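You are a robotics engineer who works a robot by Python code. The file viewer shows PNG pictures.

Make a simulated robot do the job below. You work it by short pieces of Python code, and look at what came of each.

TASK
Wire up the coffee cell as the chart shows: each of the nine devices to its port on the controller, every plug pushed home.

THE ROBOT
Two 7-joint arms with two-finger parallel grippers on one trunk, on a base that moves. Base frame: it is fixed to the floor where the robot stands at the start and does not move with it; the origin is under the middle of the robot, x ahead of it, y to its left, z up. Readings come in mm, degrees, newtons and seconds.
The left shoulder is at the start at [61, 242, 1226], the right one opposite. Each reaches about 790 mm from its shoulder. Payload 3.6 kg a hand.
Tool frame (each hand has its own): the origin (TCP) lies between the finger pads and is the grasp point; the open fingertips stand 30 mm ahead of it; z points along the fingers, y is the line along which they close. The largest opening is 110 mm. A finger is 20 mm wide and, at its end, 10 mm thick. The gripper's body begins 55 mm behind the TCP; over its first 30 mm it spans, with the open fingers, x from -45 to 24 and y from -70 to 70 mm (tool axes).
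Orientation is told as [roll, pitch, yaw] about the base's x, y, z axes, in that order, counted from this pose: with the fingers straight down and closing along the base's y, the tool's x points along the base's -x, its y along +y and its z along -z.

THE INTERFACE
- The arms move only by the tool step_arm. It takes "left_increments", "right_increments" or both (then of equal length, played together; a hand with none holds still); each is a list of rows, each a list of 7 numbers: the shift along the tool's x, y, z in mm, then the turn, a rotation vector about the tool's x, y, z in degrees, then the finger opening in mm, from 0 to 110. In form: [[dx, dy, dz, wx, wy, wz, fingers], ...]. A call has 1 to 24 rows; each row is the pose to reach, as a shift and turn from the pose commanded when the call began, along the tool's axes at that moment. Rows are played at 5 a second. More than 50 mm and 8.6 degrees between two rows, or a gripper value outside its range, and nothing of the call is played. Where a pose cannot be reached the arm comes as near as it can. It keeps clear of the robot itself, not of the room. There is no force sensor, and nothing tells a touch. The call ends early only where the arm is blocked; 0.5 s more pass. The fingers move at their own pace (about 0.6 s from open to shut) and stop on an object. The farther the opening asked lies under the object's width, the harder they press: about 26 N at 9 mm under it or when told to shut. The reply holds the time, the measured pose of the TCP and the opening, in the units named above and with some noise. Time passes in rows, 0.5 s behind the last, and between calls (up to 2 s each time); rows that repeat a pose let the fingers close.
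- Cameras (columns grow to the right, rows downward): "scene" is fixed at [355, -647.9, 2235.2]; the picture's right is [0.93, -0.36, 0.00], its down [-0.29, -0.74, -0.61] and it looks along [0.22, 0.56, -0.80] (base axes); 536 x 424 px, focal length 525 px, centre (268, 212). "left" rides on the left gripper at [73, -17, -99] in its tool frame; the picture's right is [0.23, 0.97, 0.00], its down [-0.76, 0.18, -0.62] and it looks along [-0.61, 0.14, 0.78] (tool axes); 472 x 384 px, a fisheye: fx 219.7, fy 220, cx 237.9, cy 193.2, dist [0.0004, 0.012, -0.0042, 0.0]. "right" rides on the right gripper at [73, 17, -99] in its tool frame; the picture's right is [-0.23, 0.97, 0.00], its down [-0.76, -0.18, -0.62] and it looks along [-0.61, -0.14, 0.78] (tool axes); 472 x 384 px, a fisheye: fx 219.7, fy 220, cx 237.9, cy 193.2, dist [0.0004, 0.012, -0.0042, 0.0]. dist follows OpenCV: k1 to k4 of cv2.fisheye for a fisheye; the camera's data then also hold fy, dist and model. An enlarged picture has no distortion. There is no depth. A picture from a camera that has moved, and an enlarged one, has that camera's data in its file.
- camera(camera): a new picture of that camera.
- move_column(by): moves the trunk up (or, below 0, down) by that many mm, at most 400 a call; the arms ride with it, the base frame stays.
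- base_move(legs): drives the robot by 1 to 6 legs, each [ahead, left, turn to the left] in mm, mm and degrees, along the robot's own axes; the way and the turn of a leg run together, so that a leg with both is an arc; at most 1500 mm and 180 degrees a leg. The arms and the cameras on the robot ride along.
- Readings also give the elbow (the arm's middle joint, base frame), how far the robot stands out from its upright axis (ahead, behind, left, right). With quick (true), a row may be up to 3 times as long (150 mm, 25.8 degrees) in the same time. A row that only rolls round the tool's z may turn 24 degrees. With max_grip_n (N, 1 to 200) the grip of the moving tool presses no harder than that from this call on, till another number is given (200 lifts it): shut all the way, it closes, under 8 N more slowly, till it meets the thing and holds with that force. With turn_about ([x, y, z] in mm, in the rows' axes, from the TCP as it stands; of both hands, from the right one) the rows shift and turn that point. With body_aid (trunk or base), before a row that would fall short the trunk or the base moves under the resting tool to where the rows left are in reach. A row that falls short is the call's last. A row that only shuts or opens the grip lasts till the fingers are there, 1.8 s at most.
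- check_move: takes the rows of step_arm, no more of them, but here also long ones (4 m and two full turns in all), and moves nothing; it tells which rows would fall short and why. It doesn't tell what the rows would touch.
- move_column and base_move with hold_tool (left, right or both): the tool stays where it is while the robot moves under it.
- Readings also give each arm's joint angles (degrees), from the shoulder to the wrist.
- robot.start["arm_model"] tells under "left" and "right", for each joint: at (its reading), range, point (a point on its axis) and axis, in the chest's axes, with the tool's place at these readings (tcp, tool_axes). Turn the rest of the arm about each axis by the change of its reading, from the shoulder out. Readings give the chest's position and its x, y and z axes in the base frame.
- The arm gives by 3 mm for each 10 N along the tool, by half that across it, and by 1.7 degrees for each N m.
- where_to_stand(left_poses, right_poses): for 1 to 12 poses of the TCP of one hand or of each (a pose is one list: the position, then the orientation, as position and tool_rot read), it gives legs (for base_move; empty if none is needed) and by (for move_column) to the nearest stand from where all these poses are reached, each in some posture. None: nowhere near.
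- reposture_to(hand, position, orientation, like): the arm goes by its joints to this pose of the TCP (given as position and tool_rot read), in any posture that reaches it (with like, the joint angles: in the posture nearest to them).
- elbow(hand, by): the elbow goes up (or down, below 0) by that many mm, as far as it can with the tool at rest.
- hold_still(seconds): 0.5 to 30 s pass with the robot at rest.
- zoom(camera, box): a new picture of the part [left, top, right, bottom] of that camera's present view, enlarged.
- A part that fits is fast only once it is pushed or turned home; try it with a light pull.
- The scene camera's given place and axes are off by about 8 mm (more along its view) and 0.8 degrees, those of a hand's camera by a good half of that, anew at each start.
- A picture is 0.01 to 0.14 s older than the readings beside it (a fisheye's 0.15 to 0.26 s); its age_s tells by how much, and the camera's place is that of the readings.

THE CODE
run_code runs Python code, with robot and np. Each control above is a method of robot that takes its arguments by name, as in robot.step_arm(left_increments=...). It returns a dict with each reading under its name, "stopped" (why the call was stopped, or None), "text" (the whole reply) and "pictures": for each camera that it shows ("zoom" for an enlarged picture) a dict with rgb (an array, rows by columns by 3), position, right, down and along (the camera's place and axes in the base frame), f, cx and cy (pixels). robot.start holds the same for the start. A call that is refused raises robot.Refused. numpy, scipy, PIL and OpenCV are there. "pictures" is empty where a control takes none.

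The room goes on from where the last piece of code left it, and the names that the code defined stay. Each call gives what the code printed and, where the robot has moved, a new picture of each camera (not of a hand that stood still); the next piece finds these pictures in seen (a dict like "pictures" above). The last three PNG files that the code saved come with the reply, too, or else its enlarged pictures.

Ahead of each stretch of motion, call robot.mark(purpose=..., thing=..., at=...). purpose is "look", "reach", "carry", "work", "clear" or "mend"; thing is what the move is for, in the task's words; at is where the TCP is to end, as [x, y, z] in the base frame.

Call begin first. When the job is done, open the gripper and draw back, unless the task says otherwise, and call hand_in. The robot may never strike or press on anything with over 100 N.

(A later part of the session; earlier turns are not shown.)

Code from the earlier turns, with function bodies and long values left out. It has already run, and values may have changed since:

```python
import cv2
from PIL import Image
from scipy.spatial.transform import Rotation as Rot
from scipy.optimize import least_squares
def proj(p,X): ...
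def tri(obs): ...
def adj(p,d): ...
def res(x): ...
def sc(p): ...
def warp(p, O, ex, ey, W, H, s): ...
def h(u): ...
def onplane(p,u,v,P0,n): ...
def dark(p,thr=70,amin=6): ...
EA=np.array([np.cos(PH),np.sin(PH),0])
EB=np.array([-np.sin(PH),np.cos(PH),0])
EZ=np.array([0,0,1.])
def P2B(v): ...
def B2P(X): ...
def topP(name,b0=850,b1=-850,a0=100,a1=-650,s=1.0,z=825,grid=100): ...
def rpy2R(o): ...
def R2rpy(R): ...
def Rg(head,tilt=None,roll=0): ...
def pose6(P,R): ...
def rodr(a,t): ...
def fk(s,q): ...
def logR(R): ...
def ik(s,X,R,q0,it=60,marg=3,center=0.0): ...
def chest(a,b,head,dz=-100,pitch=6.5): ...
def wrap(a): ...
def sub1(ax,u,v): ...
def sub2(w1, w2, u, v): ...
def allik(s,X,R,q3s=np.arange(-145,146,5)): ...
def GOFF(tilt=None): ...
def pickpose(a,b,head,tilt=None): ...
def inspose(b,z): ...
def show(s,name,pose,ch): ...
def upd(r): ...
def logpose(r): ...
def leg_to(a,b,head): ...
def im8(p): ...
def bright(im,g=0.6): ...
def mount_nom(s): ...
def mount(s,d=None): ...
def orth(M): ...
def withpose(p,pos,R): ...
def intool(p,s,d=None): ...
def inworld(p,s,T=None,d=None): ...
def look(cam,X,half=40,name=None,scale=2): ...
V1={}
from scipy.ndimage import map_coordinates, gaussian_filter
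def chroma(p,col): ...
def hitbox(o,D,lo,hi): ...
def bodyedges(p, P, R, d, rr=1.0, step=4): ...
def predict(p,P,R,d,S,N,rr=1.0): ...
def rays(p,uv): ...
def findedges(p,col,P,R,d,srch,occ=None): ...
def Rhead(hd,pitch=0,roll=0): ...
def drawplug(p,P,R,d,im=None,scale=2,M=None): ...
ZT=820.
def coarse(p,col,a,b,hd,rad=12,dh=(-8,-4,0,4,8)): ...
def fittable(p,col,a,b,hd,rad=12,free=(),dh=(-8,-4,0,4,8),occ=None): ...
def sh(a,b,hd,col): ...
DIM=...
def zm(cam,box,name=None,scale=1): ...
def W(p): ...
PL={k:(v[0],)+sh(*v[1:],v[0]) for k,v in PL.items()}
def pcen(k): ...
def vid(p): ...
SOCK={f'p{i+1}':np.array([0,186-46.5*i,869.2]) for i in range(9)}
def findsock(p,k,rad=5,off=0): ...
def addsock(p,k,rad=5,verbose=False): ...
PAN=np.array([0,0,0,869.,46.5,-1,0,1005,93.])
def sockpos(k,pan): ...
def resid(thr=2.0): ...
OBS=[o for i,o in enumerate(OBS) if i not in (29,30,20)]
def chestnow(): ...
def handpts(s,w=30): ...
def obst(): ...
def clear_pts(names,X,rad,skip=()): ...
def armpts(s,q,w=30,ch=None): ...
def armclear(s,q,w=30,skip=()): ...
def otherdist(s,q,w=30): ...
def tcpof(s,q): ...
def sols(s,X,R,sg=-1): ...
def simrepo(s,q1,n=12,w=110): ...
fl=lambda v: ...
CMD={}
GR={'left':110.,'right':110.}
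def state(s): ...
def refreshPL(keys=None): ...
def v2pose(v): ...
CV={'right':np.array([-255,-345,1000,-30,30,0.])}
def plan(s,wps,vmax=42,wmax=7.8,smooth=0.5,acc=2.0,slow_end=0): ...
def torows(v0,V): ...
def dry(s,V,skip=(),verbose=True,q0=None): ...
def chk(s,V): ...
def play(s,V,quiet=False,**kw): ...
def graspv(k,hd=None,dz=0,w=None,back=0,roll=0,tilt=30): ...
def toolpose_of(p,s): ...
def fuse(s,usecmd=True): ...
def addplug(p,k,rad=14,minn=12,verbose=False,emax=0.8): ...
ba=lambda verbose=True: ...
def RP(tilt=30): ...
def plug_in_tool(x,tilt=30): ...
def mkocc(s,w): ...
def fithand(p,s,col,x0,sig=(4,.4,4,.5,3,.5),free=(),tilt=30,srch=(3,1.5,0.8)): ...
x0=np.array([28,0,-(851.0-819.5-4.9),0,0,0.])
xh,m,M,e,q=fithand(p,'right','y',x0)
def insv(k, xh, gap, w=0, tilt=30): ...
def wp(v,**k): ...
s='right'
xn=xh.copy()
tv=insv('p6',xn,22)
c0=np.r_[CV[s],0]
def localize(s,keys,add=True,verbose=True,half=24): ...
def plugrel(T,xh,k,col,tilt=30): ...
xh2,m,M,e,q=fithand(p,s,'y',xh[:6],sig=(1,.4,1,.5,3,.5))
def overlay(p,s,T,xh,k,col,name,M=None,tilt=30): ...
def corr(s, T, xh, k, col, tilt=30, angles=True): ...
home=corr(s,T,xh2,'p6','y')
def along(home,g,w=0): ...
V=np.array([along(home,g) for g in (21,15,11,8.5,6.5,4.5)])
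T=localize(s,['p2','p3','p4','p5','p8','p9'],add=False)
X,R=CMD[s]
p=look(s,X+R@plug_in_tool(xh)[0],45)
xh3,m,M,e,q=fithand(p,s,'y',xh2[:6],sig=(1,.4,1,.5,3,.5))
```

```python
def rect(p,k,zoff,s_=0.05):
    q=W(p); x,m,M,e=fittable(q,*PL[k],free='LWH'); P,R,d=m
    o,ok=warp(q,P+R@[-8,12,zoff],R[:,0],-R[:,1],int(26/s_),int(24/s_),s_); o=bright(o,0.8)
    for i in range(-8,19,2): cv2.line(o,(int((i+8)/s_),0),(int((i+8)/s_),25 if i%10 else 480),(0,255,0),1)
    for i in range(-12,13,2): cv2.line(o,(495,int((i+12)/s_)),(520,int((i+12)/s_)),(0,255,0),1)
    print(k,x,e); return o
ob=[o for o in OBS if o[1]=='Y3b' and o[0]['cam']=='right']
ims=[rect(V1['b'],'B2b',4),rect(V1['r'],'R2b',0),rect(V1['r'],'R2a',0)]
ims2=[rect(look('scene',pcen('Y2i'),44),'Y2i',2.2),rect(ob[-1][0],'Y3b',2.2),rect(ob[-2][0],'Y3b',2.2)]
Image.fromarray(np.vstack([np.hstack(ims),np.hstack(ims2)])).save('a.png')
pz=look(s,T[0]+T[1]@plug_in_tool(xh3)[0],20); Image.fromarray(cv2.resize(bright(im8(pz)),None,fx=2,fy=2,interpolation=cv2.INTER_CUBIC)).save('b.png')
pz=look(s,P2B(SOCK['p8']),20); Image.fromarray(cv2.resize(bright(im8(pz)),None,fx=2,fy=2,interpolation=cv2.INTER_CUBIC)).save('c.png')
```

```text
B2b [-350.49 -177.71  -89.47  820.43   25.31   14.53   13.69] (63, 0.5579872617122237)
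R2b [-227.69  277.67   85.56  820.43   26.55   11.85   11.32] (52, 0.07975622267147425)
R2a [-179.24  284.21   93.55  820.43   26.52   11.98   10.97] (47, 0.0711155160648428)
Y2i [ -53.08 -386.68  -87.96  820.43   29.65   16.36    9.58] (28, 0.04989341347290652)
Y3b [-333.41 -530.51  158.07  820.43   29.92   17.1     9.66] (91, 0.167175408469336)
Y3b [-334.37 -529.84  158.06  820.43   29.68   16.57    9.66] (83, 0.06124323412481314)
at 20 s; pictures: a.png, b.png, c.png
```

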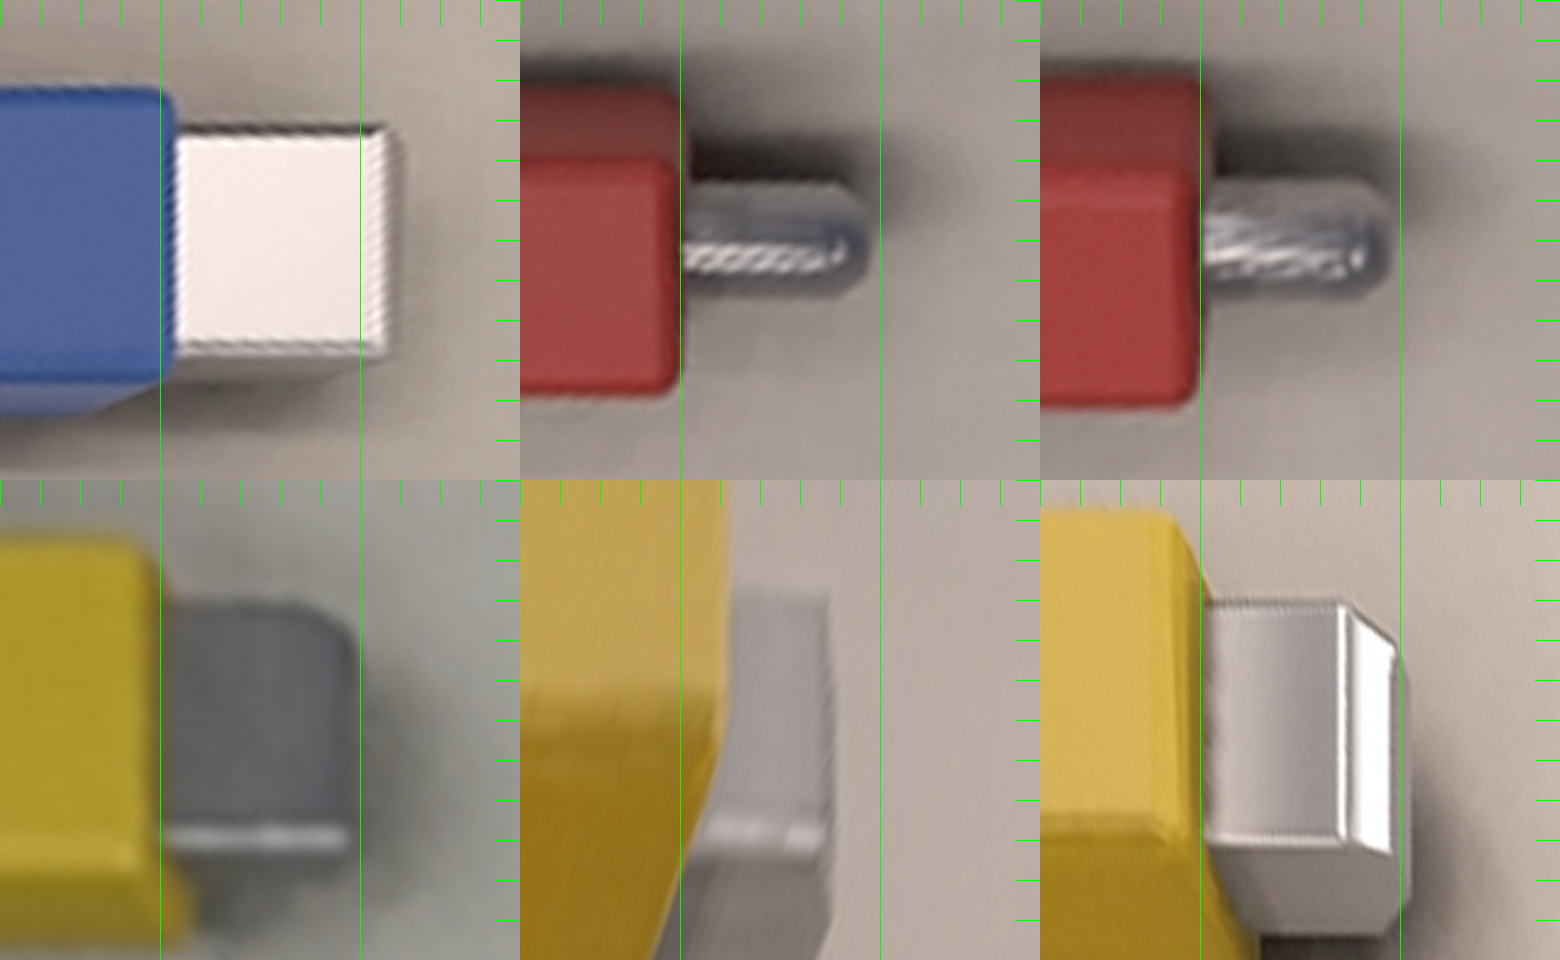

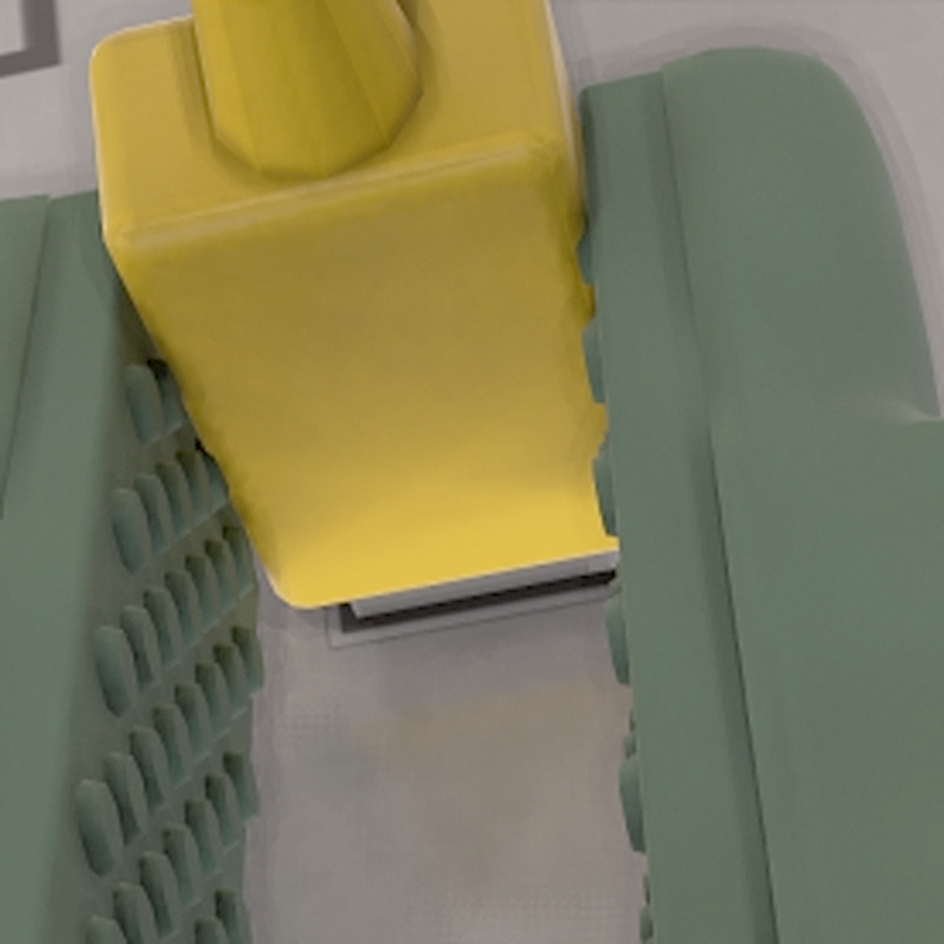

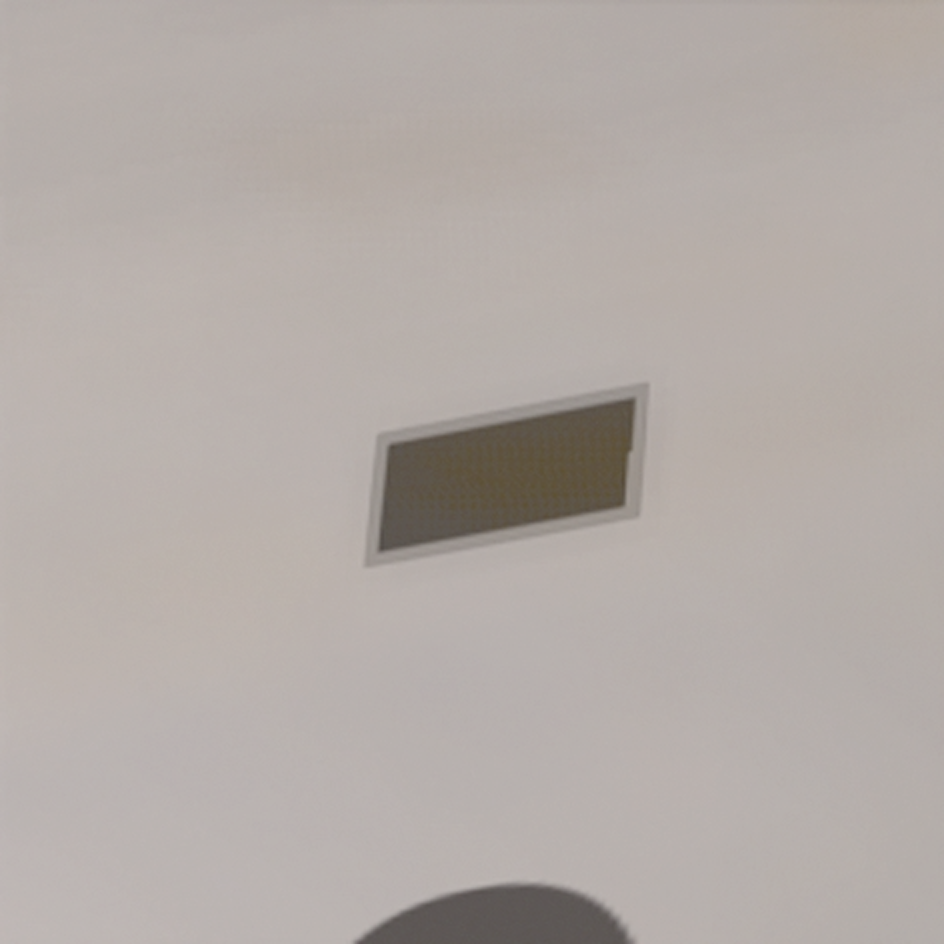

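```python
DIM['y'].update(n=9.5,nw=12,nh=4.5); DIM['b'].update(L=25.3,W=14.5,H=13,n=13.5,nw=11.7,nh=8); DIM['r'].update(L=26.55,W=11.7,H=11.7,n=9.5,nw=5.5,nh=5.5)
home[2]+=0.5
V=np.array([along(home,g) for g in (2.5,0.5,-1.5,-3,-4,-4)])
r=play(s,V); fuse(s,False)
def measure(s,keys,xh,k,col,name='a.png',tilt=30,sig=(1.5,.4,1,.5,3,.5),half=42):
    T=localize(s,keys,add=False)
    p=look(s,T[0]+T[1]@plug_in_tool(xh,tilt)[0],half)
    x,m,M,e,q=fithand(p,s,col,xh[:6],sig=sig,tilt=tilt); sho,tip,ang=plugrel(T,x,k,col,tilt); print('hand',x[:6],e,'\n shoulder',sho,'tip',tip,'ang',ang)
    if name: overlay(p,s,T,x,k,col,name,M,tilt)
    return T,x
T,xh4=measure(s,['p2','p3','p4','p5','p8','p9'],xh3,'p6','y')
```

```text
right t=21.3 P=[-34.8  -44.42 894.7 ] w=15.9 q=[  82   18  -70   82   76 -102   89] chest z 1120.3 err(panel)=[-5.91  0.91 -0.22] rot=[-0.37  0.58  0.09]
loc ['p2', 'p3', 'p4', 'p5', 'p8', 'p9'] rms 0.37 true-cmd [-6.03  0.48  0.5 ] [-0.23  0.64 -0.03]
hand [ 25.84   0.22 -24.62  -0.01  -1.72   0.12] (78, 0.06) 
 shoulder [-0.59  0.44  0.4 ] tip [8.91 0.5  0.57] ang [-0.23 -1.05  0.38]
at 21 s; pictures: scene, right, a.png
```

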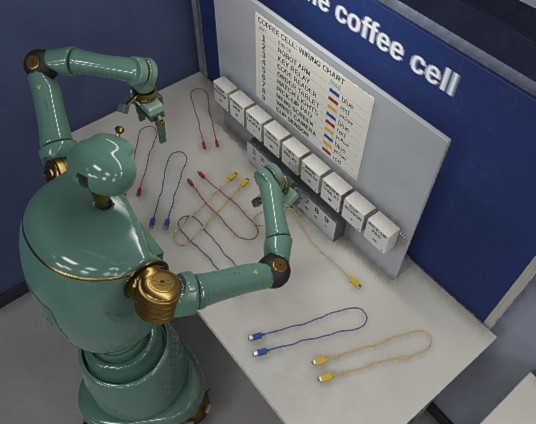

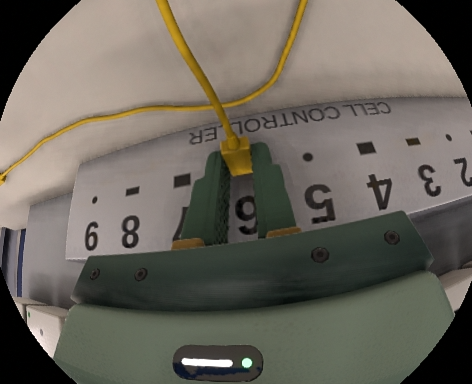

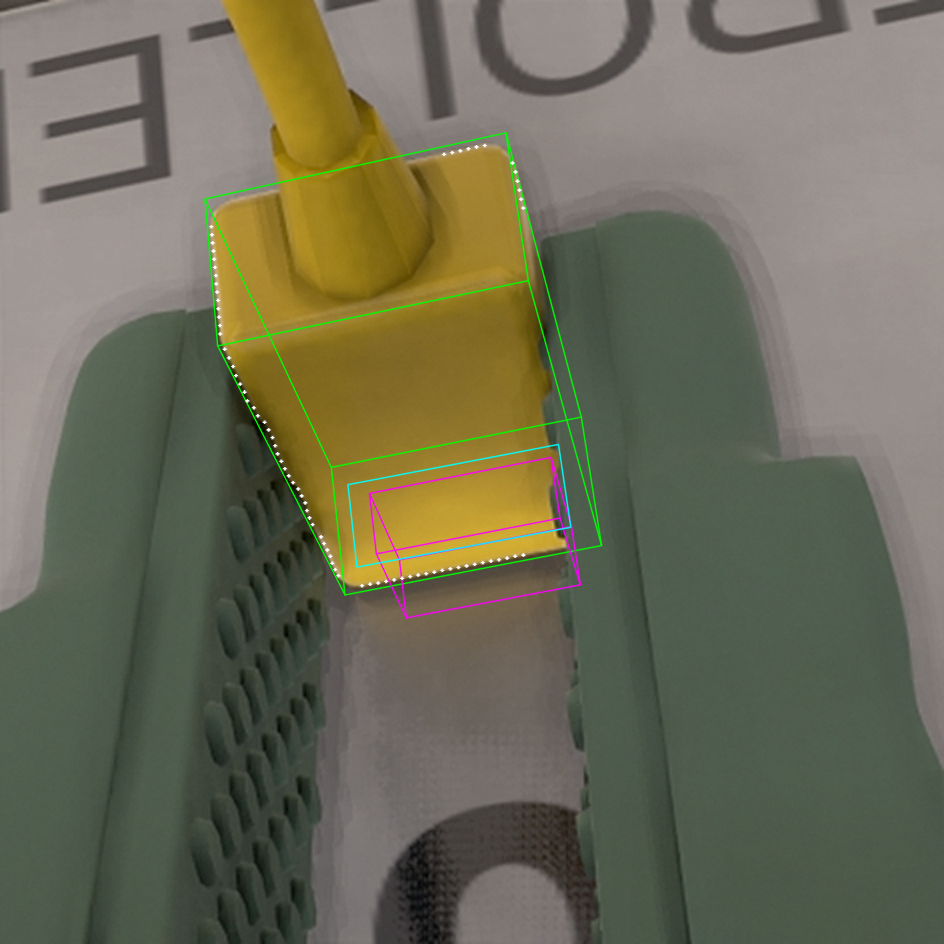

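```python
robot.mark(purpose='work',thing='light pull on the plug in port 6',at=fl(P2B(along(home,1.5)[:3])))
V=np.array([along(home,g) for g in (-1,1.5,1.5)])
r=play(s,V); fuse(s,False)
T,xh5=measure(s,['p2','p3','p4','p5','p8','p9'],xh4,'p6','y',None)
Image.fromarray(np.zeros((4,4,3),np.uint8)).save('a.png')
```

```text
right t=22.0 P=[-35.11 -44.43 894.3 ] w=15.9 q=[  82   19  -70   84   75 -102   90] chest z 1118.5 err(panel)=[-0.73  0.92 -0.62] rot=[-0.22  0.11 -0.01]
loc ['p2', 'p3', 'p4', 'p5', 'p8', 'p9'] rms 0.49 true-cmd [-0.79  0.42  0.24] [-0.18  0.05  0.09]
hand [ 26.01   0.11 -24.77  -0.03  -1.72   0.02] (79, 0.071) 
 shoulder [-0.43  0.33  0.25] tip [9.07 0.4  0.52] ang [-0.21 -1.63  0.41]
at 22 s; pictures: scene
```

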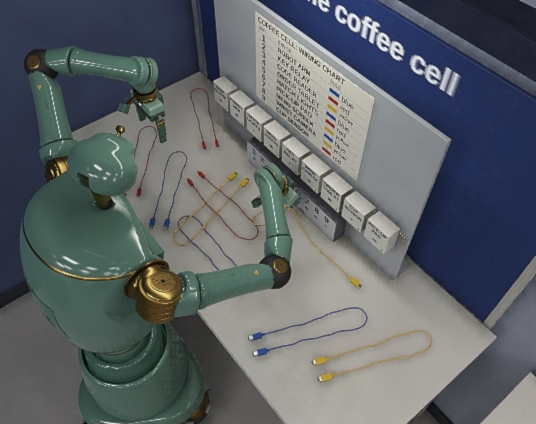

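```python
def frontview(name,b0=450,b1=-450,z0=1100,z1=800,s_=0.6,a=None):
    a=PAN[0] if a is None else a; W_=int((b0-b1)/s_);H_=int((z0-z1)/s_); out=np.zeros((H_,W_,3),np.uint8)
    for b in np.arange(b0-60,b1,-130):
        for z in (z0-75,z1+75):
            p=sc(look('scene',P2B([a,b,z]),48)); o,ok=warp(p,P2B([a,b0,z0]),-EB,-EZ,W_,H_,s_); out[ok]=o[ok]
    raw=out.copy()
    for b in range(int(np.ceil(b1/50)*50),b0+1,50): i=int((b0-b)/s_); cv2.line(out,(i,H_-12),(i,H_),(0,255,0),1); cv2.putText(out,str(b),(i+2,H_-3),0,.35,(255,255,255),1)
    for z in range(int(np.ceil(z1/20)*20),z0+1,20): j=int((z0-z)/s_); cv2.line(out,(W_-40,j),(W_,j),(0,255,0),1); cv2.putText(out,str(z),(W_-36,j-2),0,.35,(255,255,255),1)
    Image.fromarray(out).save(name); return raw
_=frontview('a.png',b0=0,b1=-450,s_=0.5)
DIM['y'].update(L=29.8,W=16.75,H=9.55)
PL['Y2i']=('y',-53.1,-386.6,-88.0)
g=graspv('Y2i',hd=-76,dz=-0.7,w=34); print(g)
c0=np.r_[CV[s],27]
V=plan(s,[wp(c0,z=30,a=-15),[-125,-190,925,-40,30,0,34],wp(g,z=22,a=-25),wp(g,z=16)],vmax=38,smooth=0.6); dry(s,V); print(chk(s,V)['text'])
```

```text
[ -56.55 -359.    852.01  -76.     30.      0.     34.  ]
rows 14 ikerr 0.2 margin 19 qend [  84   41  -73   73   88 -121  146] other 281 {'ctrl': (5.7, 'tip', 0), 'devs': (5.6, 'body', 13), 'table': (16.6, 'tip', 13), 'board': (44.8, 'body', 13)}
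every row is in reach
at 22 s; pictures: scene, a.png
```

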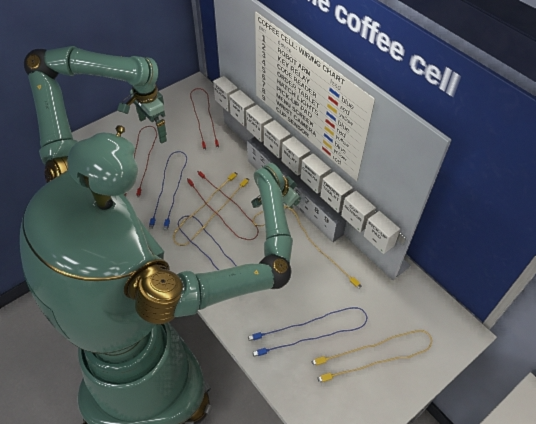

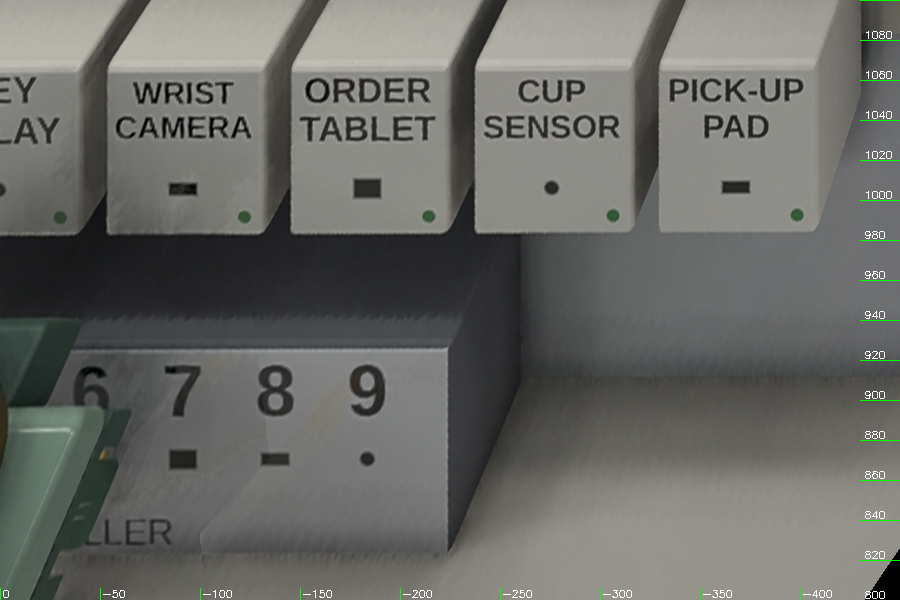

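```python
def obst():
    a0=PAN[0]
    return {'table':([-482,-762,ZT-30],[160,755,ZT]),'ctrl':([a0,-226,ZT],[a0+50,228,ZT+106]),'devs':([a0-.5,-410,983],[a0+50,412,1068]),'board':([a0+46,-445,ZT],[a0+70,445,1500]),'back':([140,-2000,0],[300,2000,2500]),'wall':([-3000,780,0],[300,900,2500])}
def release(s,col,thing,up=32,back=22):
    w=DIM[col]['W']+11; c0=np.r_[CV[s],w]; GRs=GR[s]; GR[s]=w
    V=np.r_[[c0],plan(s,[wp(c0,z=up,a=-back)],vmax=25,acc=1.5)]; GR[s]=GRs
    robot.mark(purpose='clear',thing=thing,at=fl(P2B(V[-1][:3]))); return play(s,V,quiet=True)
release(s,'y','yellow plug in port 6')
fuse(s)
pz=look(s,P2B(SOCK['p6']+[-15,0,0]),40,'b.png')
V=plan(s,[[-125,-190,925,-35,30,0,34],wp(g,z=22,a=-25),wp(g,z=16)],vmax=38,smooth=0.6); dry(s,V)
robot.mark(purpose='reach',thing='yellow lead, other plug',at=fl(P2B(g[:3])))
r=play(s,V); fuse(s)
def seeplug(s,k,name='a.png',rad=10,dh=(-8,-4,0,4,8),half=36,free=''):
    p=look(s,pcen(k),half); q=W(p); x,m,M,e=fittable(q,*PL[k],rad=rad,dh=dh,free=free); print(k,x,e,len(bodyedges(q,*m)[0]))
    if name: Image.fromarray(drawplug(q,*m,M=M,scale=1)).save(name)
    return (PL[k][0],x[0],x[1],x[2])
new=seeplug(s,'Y2i')
look('scene',P2B(SOCK['p6']+[-25,0,0]),44,'c.png');
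```

```text
rows 13 ikerr 0.2 margin 21 qend [  84   41  -73   73   88 -121  146] other 276 {'ctrl': (27.0, 'tip', 0), 'devs': (12.8, 'body', 12), 'board': (44.8, 'body', 12), 'table': (16.6, 'tip', 12)}
right t=27.4 P=[ -56.47 -358.27  868.6 ] w=33.5 q=[  84   41  -73   74   88 -121  146] chest z 1118.2 err(panel)=[0.08 0.73 0.59] rot=[-0.  -0.   0.4]
Y2i [ -52.93 -386.73  -88.21  820.44   29.81   16.83    9.63] (144, 0.43536791584078594) 171
at 27 s; pictures: scene, right, b.png, a.png, c.png
```

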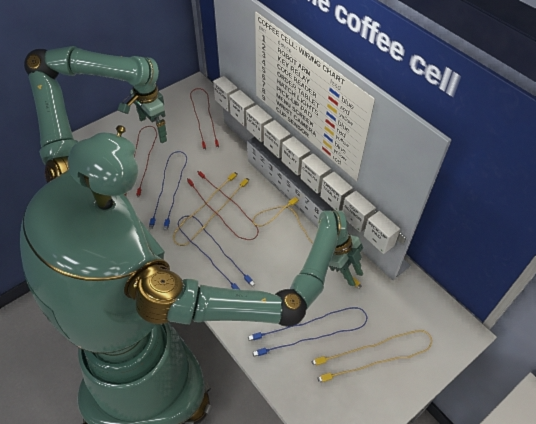

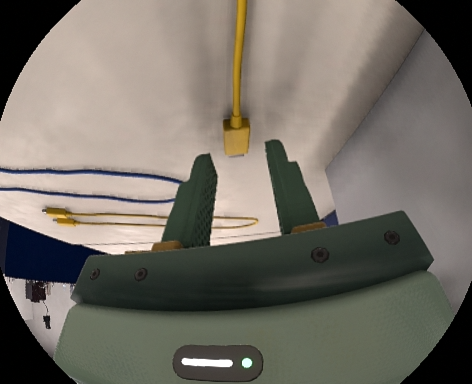

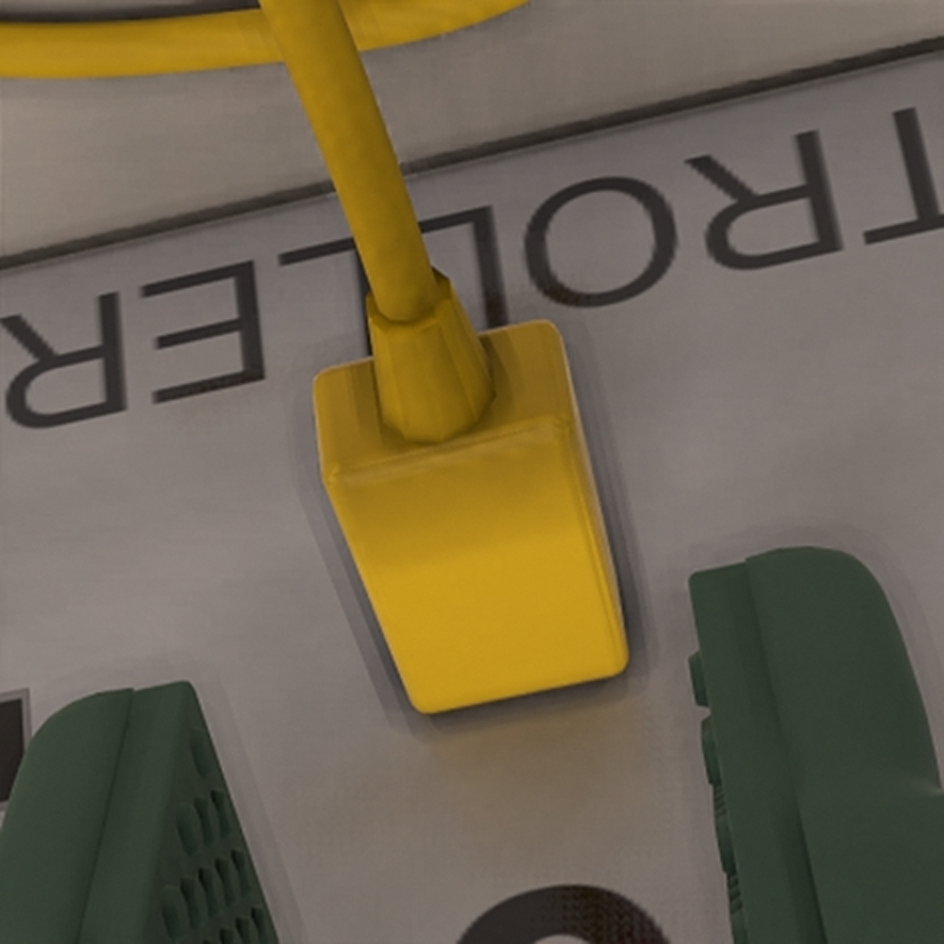

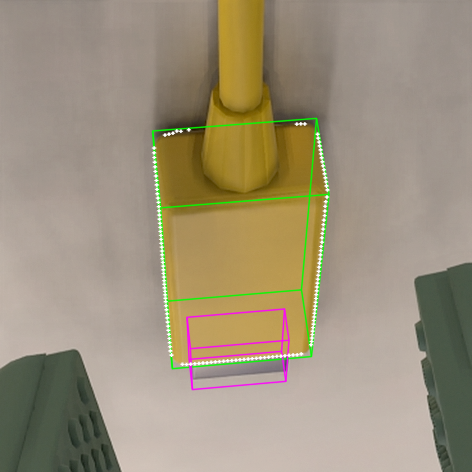

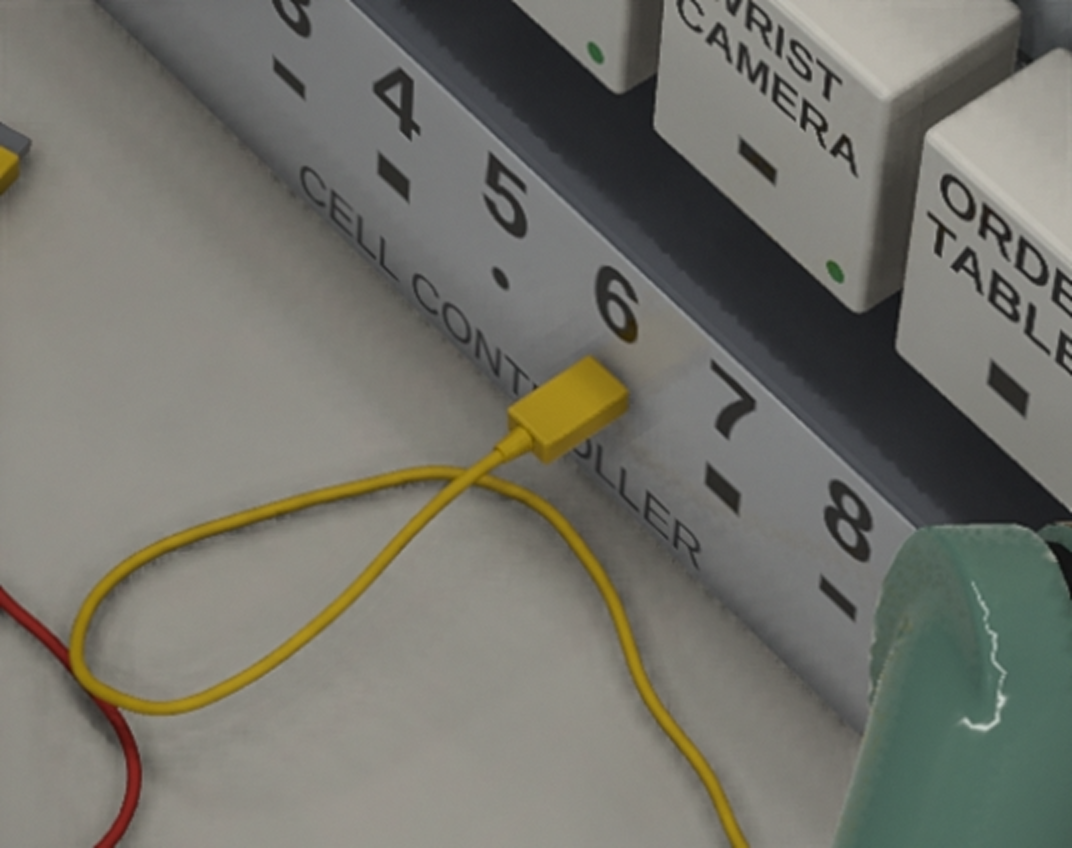

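```python
PL['Y2i']=new
def grasp(s,k,hd=None,dz=-0.7,w=None,**kw):
    g=graspv(k,hd=hd,dz=dz,w=GR[s] if w is None else w,**kw); Vc=g.copy(); Vc[6]=0
    V=np.r_[plan(s,[g],vmax=20,acc=1.5),[Vc]]; dry(s,V)
    r=play(s,V); fuse(s); col=PL[k][0]; tilt=g[4]; t=np.radians(tilt)
    x0=np.array([30*np.sin(t)+10*np.cos(t)+4.3,0,-(g[2]-ZT-DIM[col]['H']/2),0,0,0.]); X,R=CMD[s]
    p=look(s,X+R@plug_in_tool(x0,tilt)[0],42); xh,m,M,e,q=fithand(p,s,col,x0,sig=(3,.4,1,.5,2,.5),tilt=tilt); print('x0',x0[:3],'fit',xh[:6],e)
    Image.fromarray(drawplug(q,*m,M=M,scale=1)).save('b.png'); return xh[:6],p
xh,pg=grasp(s,'Y2i',hd=-76)
xn=xh.copy(); xn[3:6]=0
tv=insv('pad',xn,24); c0=np.r_[CV[s],0]
V=plan(s,[wp(c0,z=16,a=-6),wp(c0,z=50,a=-60,h=12),wp(tv,a=-60,z=-20,h=-12),wp(tv,a=-25),tv],vmax=36,smooth=0.6); dry(s,V); print(chk(s,V)['text'])
```

```text
rows 4 ikerr 0.1 margin 26 qend [  82   40  -74   72   86 -118  145] other 500 {'table': (0.6, 'tip', 2), 'devs': (16.2, 'body', 0), 'ctrl': (38.0, 'cam', 1), 'board': (44.6, 'body', 2)}
right t=28.9 P=[ -56.58 -360.02  852.2 ] w=15.6 q=[  82   40  -74   72   86 -119  145] chest z 1118.2 err(panel)=[-0.26 -0.88  0.19] rot=[-0.09 -0.05  0.1 ]
x0 [ 27.96   0.   -26.81] fit [ 27.15   0.   -26.34  -0.78   0.46  -0.15] (76, 0.041)
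rows 14 ikerr 0.2 margin 25 qend [  88   59  -54   89  101 -104   57] other 490 {'table': (6.6, 'tip', 0), 'devs': (23.9, 'body', 0), 'ctrl': (43.9, 'cam', 0), 'board': (49.4, 'body', 0)}
every row is in reach
at 29 s; pictures: scene, right, b.png
```

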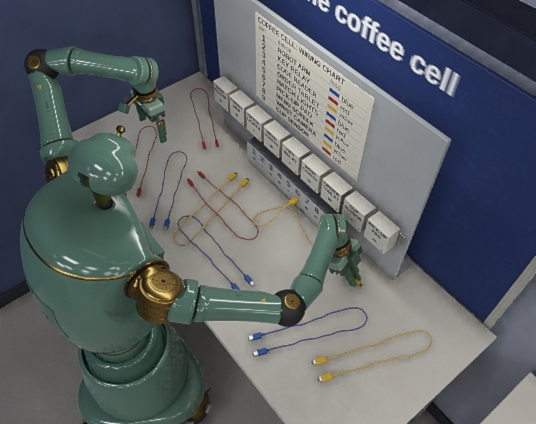

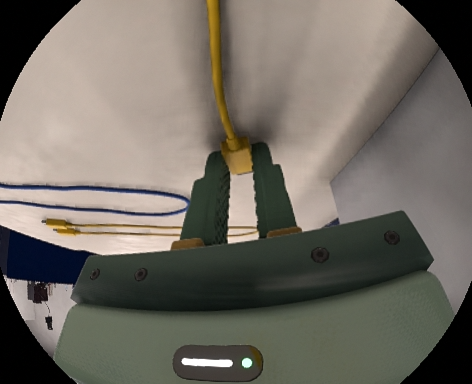

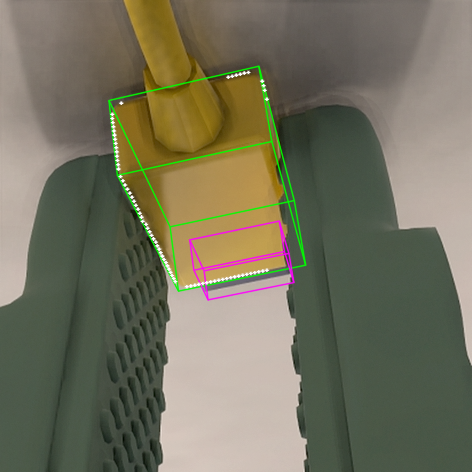

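```python
robot.mark(purpose='carry',thing='yellow lead, plug for PICK-UP PAD',at=fl(P2B(tv[:3])))
r=play(s,V); fuse(s)
def findled(p,k,T=None):
    q=inworld(p,p['cam'],T) if p['cam']!='scene' else sc(p); s_=0.1; n=200; c=SOCK[k]+LED
    o,ok=warp(q,P2B(c+[0,10,10]),-EB,-EZ,n,n,s_)
    if not ok[40:160,40:160].all(): return
    a=o.astype(float); g=gaussian_filter(a[...,0],1.5); lo=np.percentile(g[85:115,85:115],20); hi=np.percentile(g[40:160,40:160],75)
    gr=gaussian_filter((a[...,1]-a[...,0])/(a.mean(2)+10),3); j,i=np.unravel_index(np.argmax(gr[60:140,60:140]),(80,80)); j+=60;i+=60
    lo=np.median(g[j-6:j+6,i-6:i+6]); _,l,st,cen=cv2.connectedComponentsWithStats((g<(lo+hi)/2).astype(np.uint8)); L=l[j,i]
    if L==0: return
    return c+[0,10-cen[L][0]*s_,10-cen[L][1]*s_],st[L,2]*s_,st[L,3]*s_,q
LED=np.array([0,-30.7,-14.2])
T=localize(s,['cup','order','wrist','key','p9','p8','p7'])
for k in ['pad','cup','order','wrist']:
    f_=findled(look(s,P2B(SOCK[k]+LED),20),k,T); print(k,None if f_ is None else (f_[0]-SOCK[k],f_[1:3]))
for k in ['order','wrist','key','menu','hatch','arm','code']:
    f_=findled(look('scene',P2B(SOCK[k]+LED),44),k); print('scene',k,None if f_ is None else (f_[0]-SOCK[k],f_[1:3]))
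T,xh2=measure(s,['cup','order','wrist','key','p9','p8','p7'],xh,'pad','y',sig=(1,.4,.7,.5,3,.5))
```

```text
right t=32.2 P=[ -59.54 -367.69 1030.1 ] w=15.7 q=[  87   59  -53   90  101 -104   57] chest z 1118.2 err(panel)=[-0.35 -0.45 -1.49] rot=[-0.19 -0.27 -0.27]
loc ['cup', 'order', 'p9', 'p8', 'p7'] rms 0.54 true-cmd [-2.14 -0.   -1.05] [-0.1  -0.13 -0.26]
pad (array([  0.  , -29.21, -12.71]), (np.float64(7.1000000000000005), np.float64(20.0)))
cup (array([  0.  , -30.6 , -14.33]), (np.float64(6.5), np.float64(6.5)))
order (array([  0.  , -30.8 , -14.41]), (np.float64(6.5), np.float64(6.5)))
wrist (array([  0. , -31. , -14.4]), (np.float64(6.5), np.float64(6.5)))
scene order (array([  0.  , -30.79, -13.89]), (np.float64(6.5), np.float64(6.2)))
scene wrist (array([  0.  , -30.83, -13.91]), (np.float64(6.5), np.float64(6.2)))
scene key (array([  0.  , -30.87, -13.86]), (np.float64(6.6000000000000005), np.float64(6.300000000000001)))
scene menu (array([  0.  , -30.83, -13.91]), (np.float64(6.5), np.float64(6.2)))
scene hatch (array([  0.  , -30.92, -14.01]), (np.float64(6.300000000000001), np.float64(6.300000000000001)))
scene arm (array([  0.  , -31.03, -14.01]), (np.float64(6.300000000000001), np.float64(6.300000000000001)))
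scene code (array([  0.  , -31.04, -14.03]), (np.float64(6.4), np.float64(6.300000000000001)))
loc ['cup', 'order', 'p9', 'p8', 'p7'] rms 0.53 true-cmd [-2.11  0.   -1.06] [-0.09 -0.13 -0.25]
hand [ 27.     0.   -26.44  -0.69   0.81  -0.25] (77, 0.052) 
 shoulder [-26.2   -0.16  -1.1 ] tip [-16.7   -0.24  -1.21] ang [-0.78  0.68 -0.5 ]
at 32 s; pictures: scene, right, a.png
```

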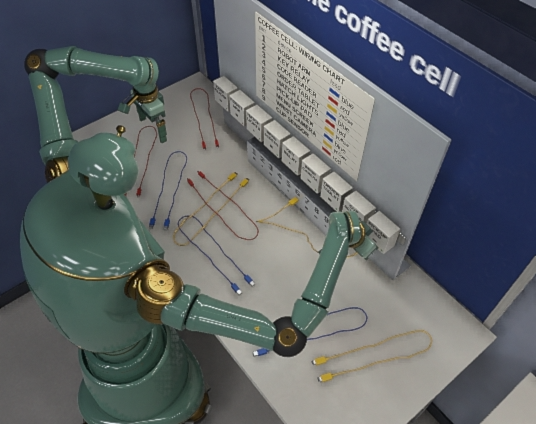

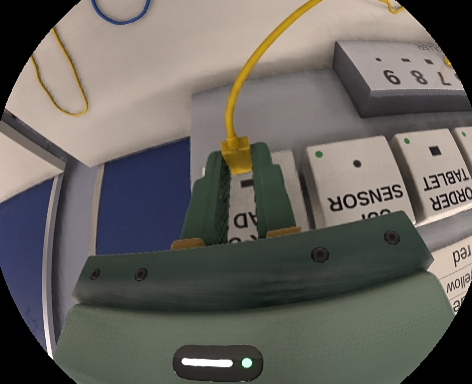

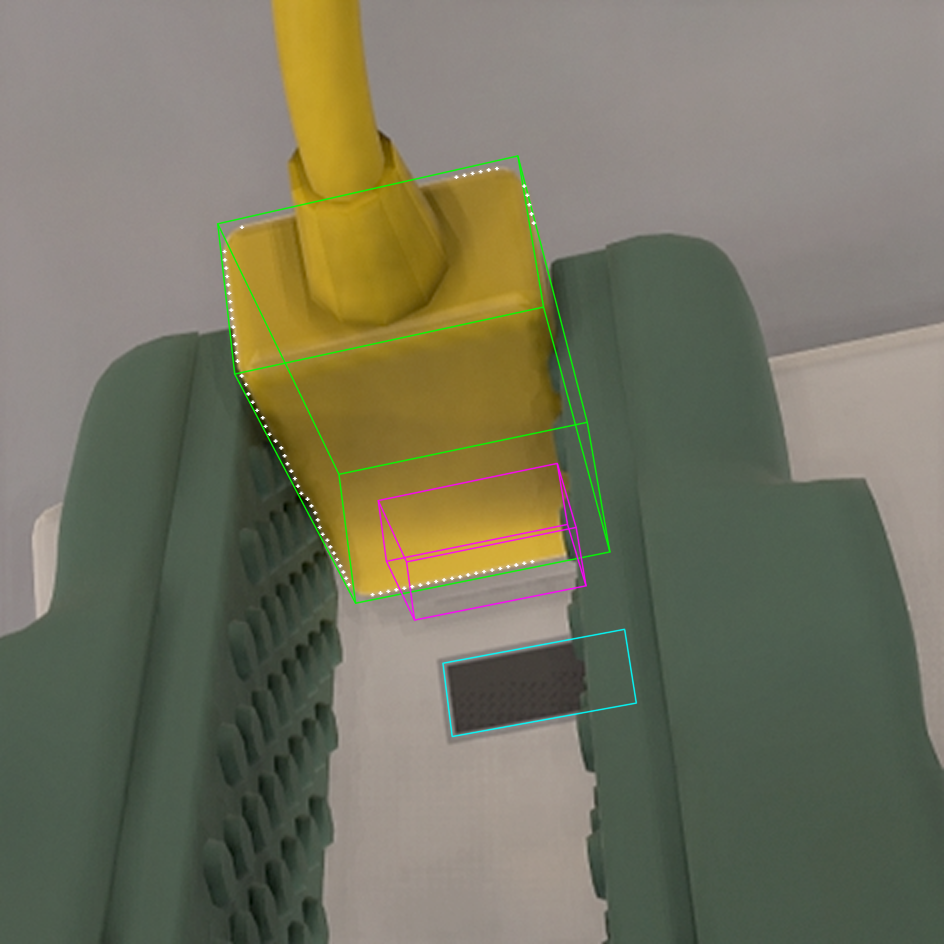

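```python
def corr(s,T,xh,k,col,tilt=30,dz=0.15,db=0.15):
    sho,tip,ang=plugrel(T,xh,k,col,tilt); v=np.r_[CV[s],0.]; P,R=plug_in_tool(xh,tilt)
    X,Rt=v2pose(v); sh0=B2P(X+Rt@P); v2=v.copy()
    v2[3]-=0.7*ang[2]; v2[4]+=ang[1]; v2[5]-=0.7*ang[0]
    X2,R2=v2pose(v2); v2[:3]+=sh0-B2P(X2+R2@P)
    v2[:3]-=sho+[0,DIM[col]['n']*0.6*np.radians(0.3*ang[2]),0]; v2[1]+=db; v2[2]+=dz; return v2,-sho[0]
def insert(s,T,xh,k,col,thing,tilt=30,over=4.0,pull=1.4,**kw):
    global home
    home,g0=corr(s,T,xh,k,col,tilt,**kw); n=DIM[col]['n']
    gs=[g0-(g0-n-1.5)*f for f in (.25,.7,1)]+list(np.arange(n-0.7,-over+0.9,-2.2))+[-over,-over]
    V=np.array([along(home,g) for g in gs]); V[0,1:6]=(2*V[0,1:6]+CV[s][1:6])/3
    if pull is not None: V=np.r_[V,[along(home,-1),along(home,pull),along(home,pull)]]
    dry(s,V,verbose=False)
    robot.mark(purpose='work',thing=thing,at=fl(P2B(home[:3]))); r=play(s,V); fuse(s,False); return r
insert(s,T,xh2,'pad','y','yellow plug into PICK-UP PAD, then a light pull')
T,xh3=measure(s,['cup','order','wrist','p9','p8','p7'],xh2,'pad','y')
```

```text
right t=35.1 P=[ -35.76 -367.49 1032.  ] w=15.6 q=[  89   54  -53   82  100 -104   53] chest z 1118.2 err(panel)=[-1.06 -0.16 -0.52] rot=[-0.22  0.32 -0.02]
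loc ['cup', 'order', 'p9', 'p8', 'p7'] rms 0.29 true-cmd [-0.19 -0.35 -0.3 ] [-0.16  0.69  0.04]
hand [ 27.16   0.01 -26.75  -0.51   1.21  -0.01] (76, 0.051) 
 shoulder [ 0.3  -0.13  0.21] tip [ 9.8  -0.06  0.  ] ang [-0.11  1.22  0.39]
at 35 s; pictures: scene, right, a.png
```

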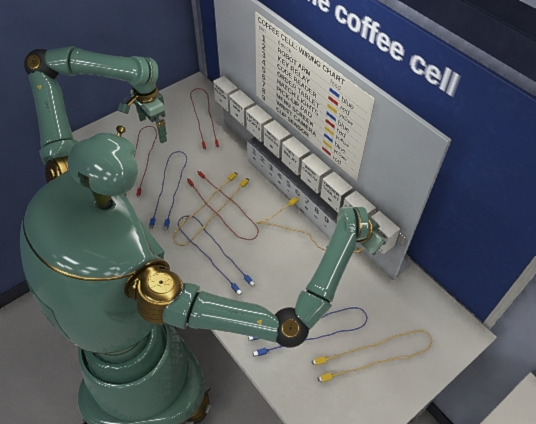

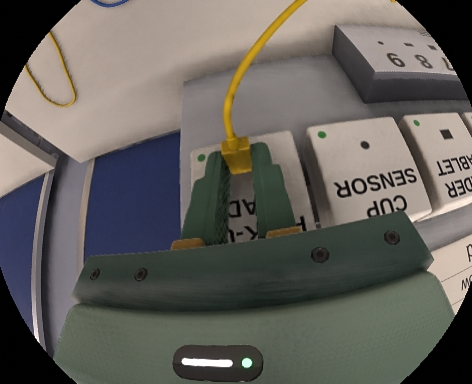

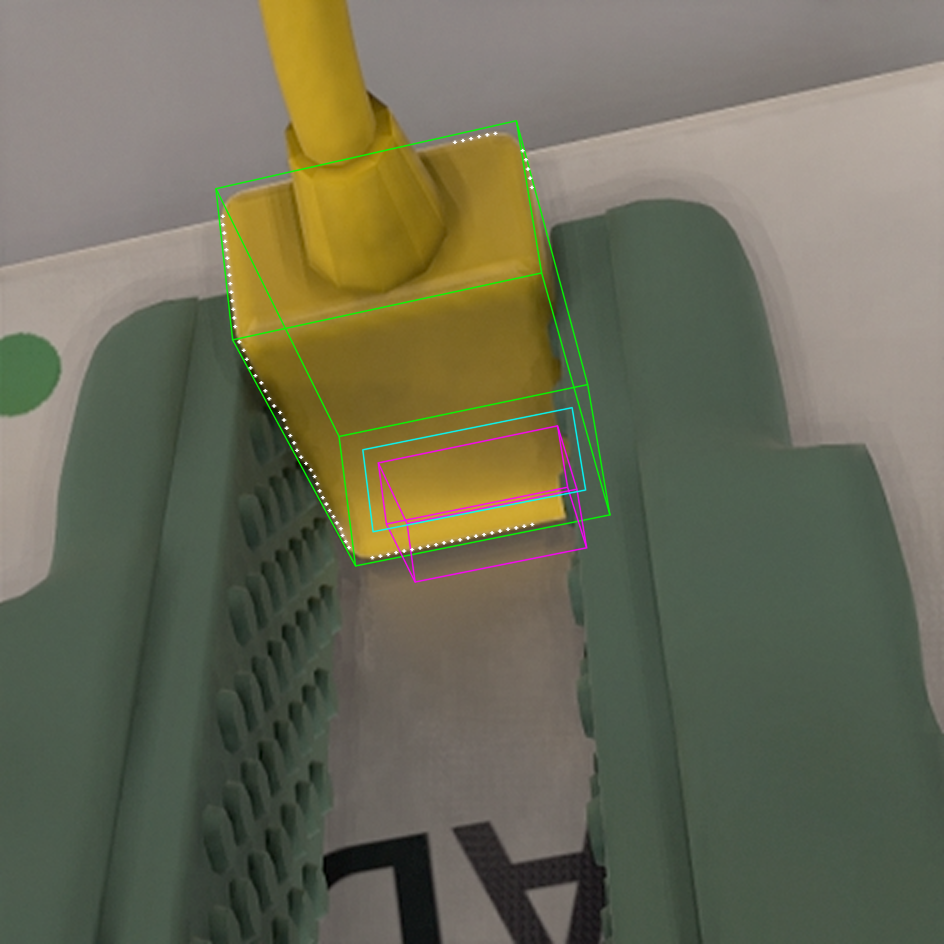

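```python
release(s,'y','yellow plug in PICK-UP PAD')
refreshPL(['B3a','B3b','Y3a','Y3b','R2a','R2b','B2a','B2b','R1a','R1b','B1a','B1b','Y1a','Y1b','R0i','R0o'])
def scn(k,rad=12,dh=(-8,-4,0,4,8),name=None):
    p=look('scene',pcen(k),44); q=W(p)
    try:
        x,m,M,e=fittable(q,*PL[k],rad=rad,dh=dh); print('scene',k,x[:3],e,len(bodyedges(q,*m)[0]),'was',np.round(PL[k][1:],1))
        if name: Image.fromarray(drawplug(q,*m,M=M,scale=1)).save(name)
        return (PL[k][0],x[0],x[1],x[2])
    except Exception as ex: print('scene',k,'failed')
scn('B3a')
g=graspv('B3a',dz=-0.3); print(g)
c0=np.r_[CV[s],GR[s]]
V=plan(s,[wp(c0,a=-90,z=0,h=20),[-300,-370,980,95,30,0,29],wp(g,z=60,h=-8),wp(g,z=30)],smooth=0.8); dry(s,V); print(chk(s,V)['text'])
```

```text
scene B3a [-414.73 -315.75  154.53] (0, nan) 40 was [-405.2 -321.3  158.5]
[-379.16 -331.53  852.41  158.53   30.      0.     28.5 ]
rows 23 ikerr 0.1 margin 6 qend [  58   84  -57  122  149 -123  -79] other 536 {'devs': (31.1, 'tip', 0), 'table': (31.0, 'tip', 22)}
every row is in reach
at 37 s; pictures: scene, right, 628_zoom.png
```

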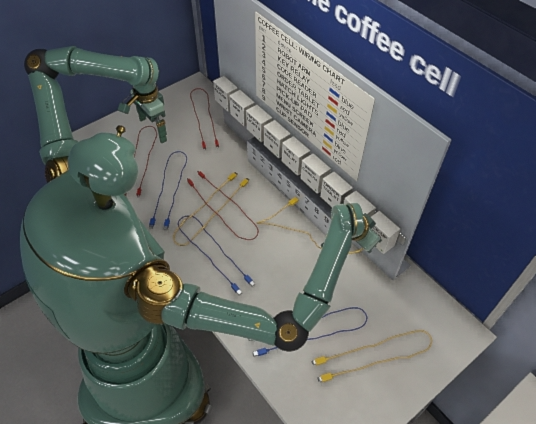

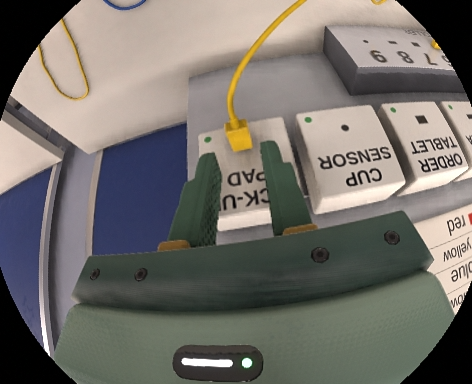

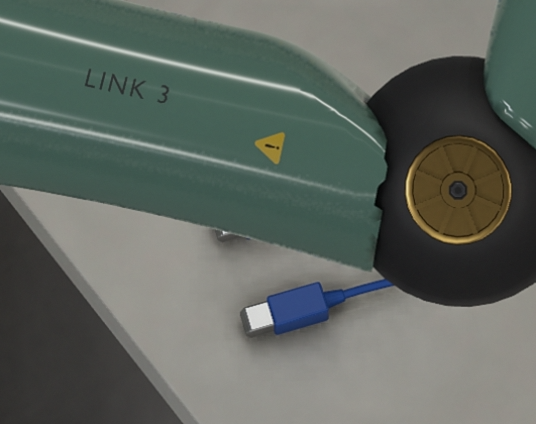

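```python
robot.mark(purpose='reach',thing='blue lead, plug for port 7',at=fl(P2B(g[:3])))
r=play(s,V); fuse(s)
new=seeplug(s,'B3a',free='LWH'); 
nb=seeplug(s,'B3b',name='b.png',free='LWH')
look('scene',P2B([-60,-250,900]),75,'c.png');
```

```text
right t=41.7 P=[-377.66 -330.82  883.  ] w=28.7 q=[  56   84  -54  122  149 -123  -78] chest z 1118.2 err(panel)=[1.5  0.72 0.59] rot=[-0.09  0.01  0.02]
B3a [-402.67 -321.82  159.02  820.43   25.54   13.8    11.93] (126, 2.192429550240822) 149
B3b [-420.09 -367.15  159.4   820.43   25.47   12.27   11.92] (99, 2.8028878767296943) 135
at 42 s; pictures: scene, right, a.png, b.png, c.png
```

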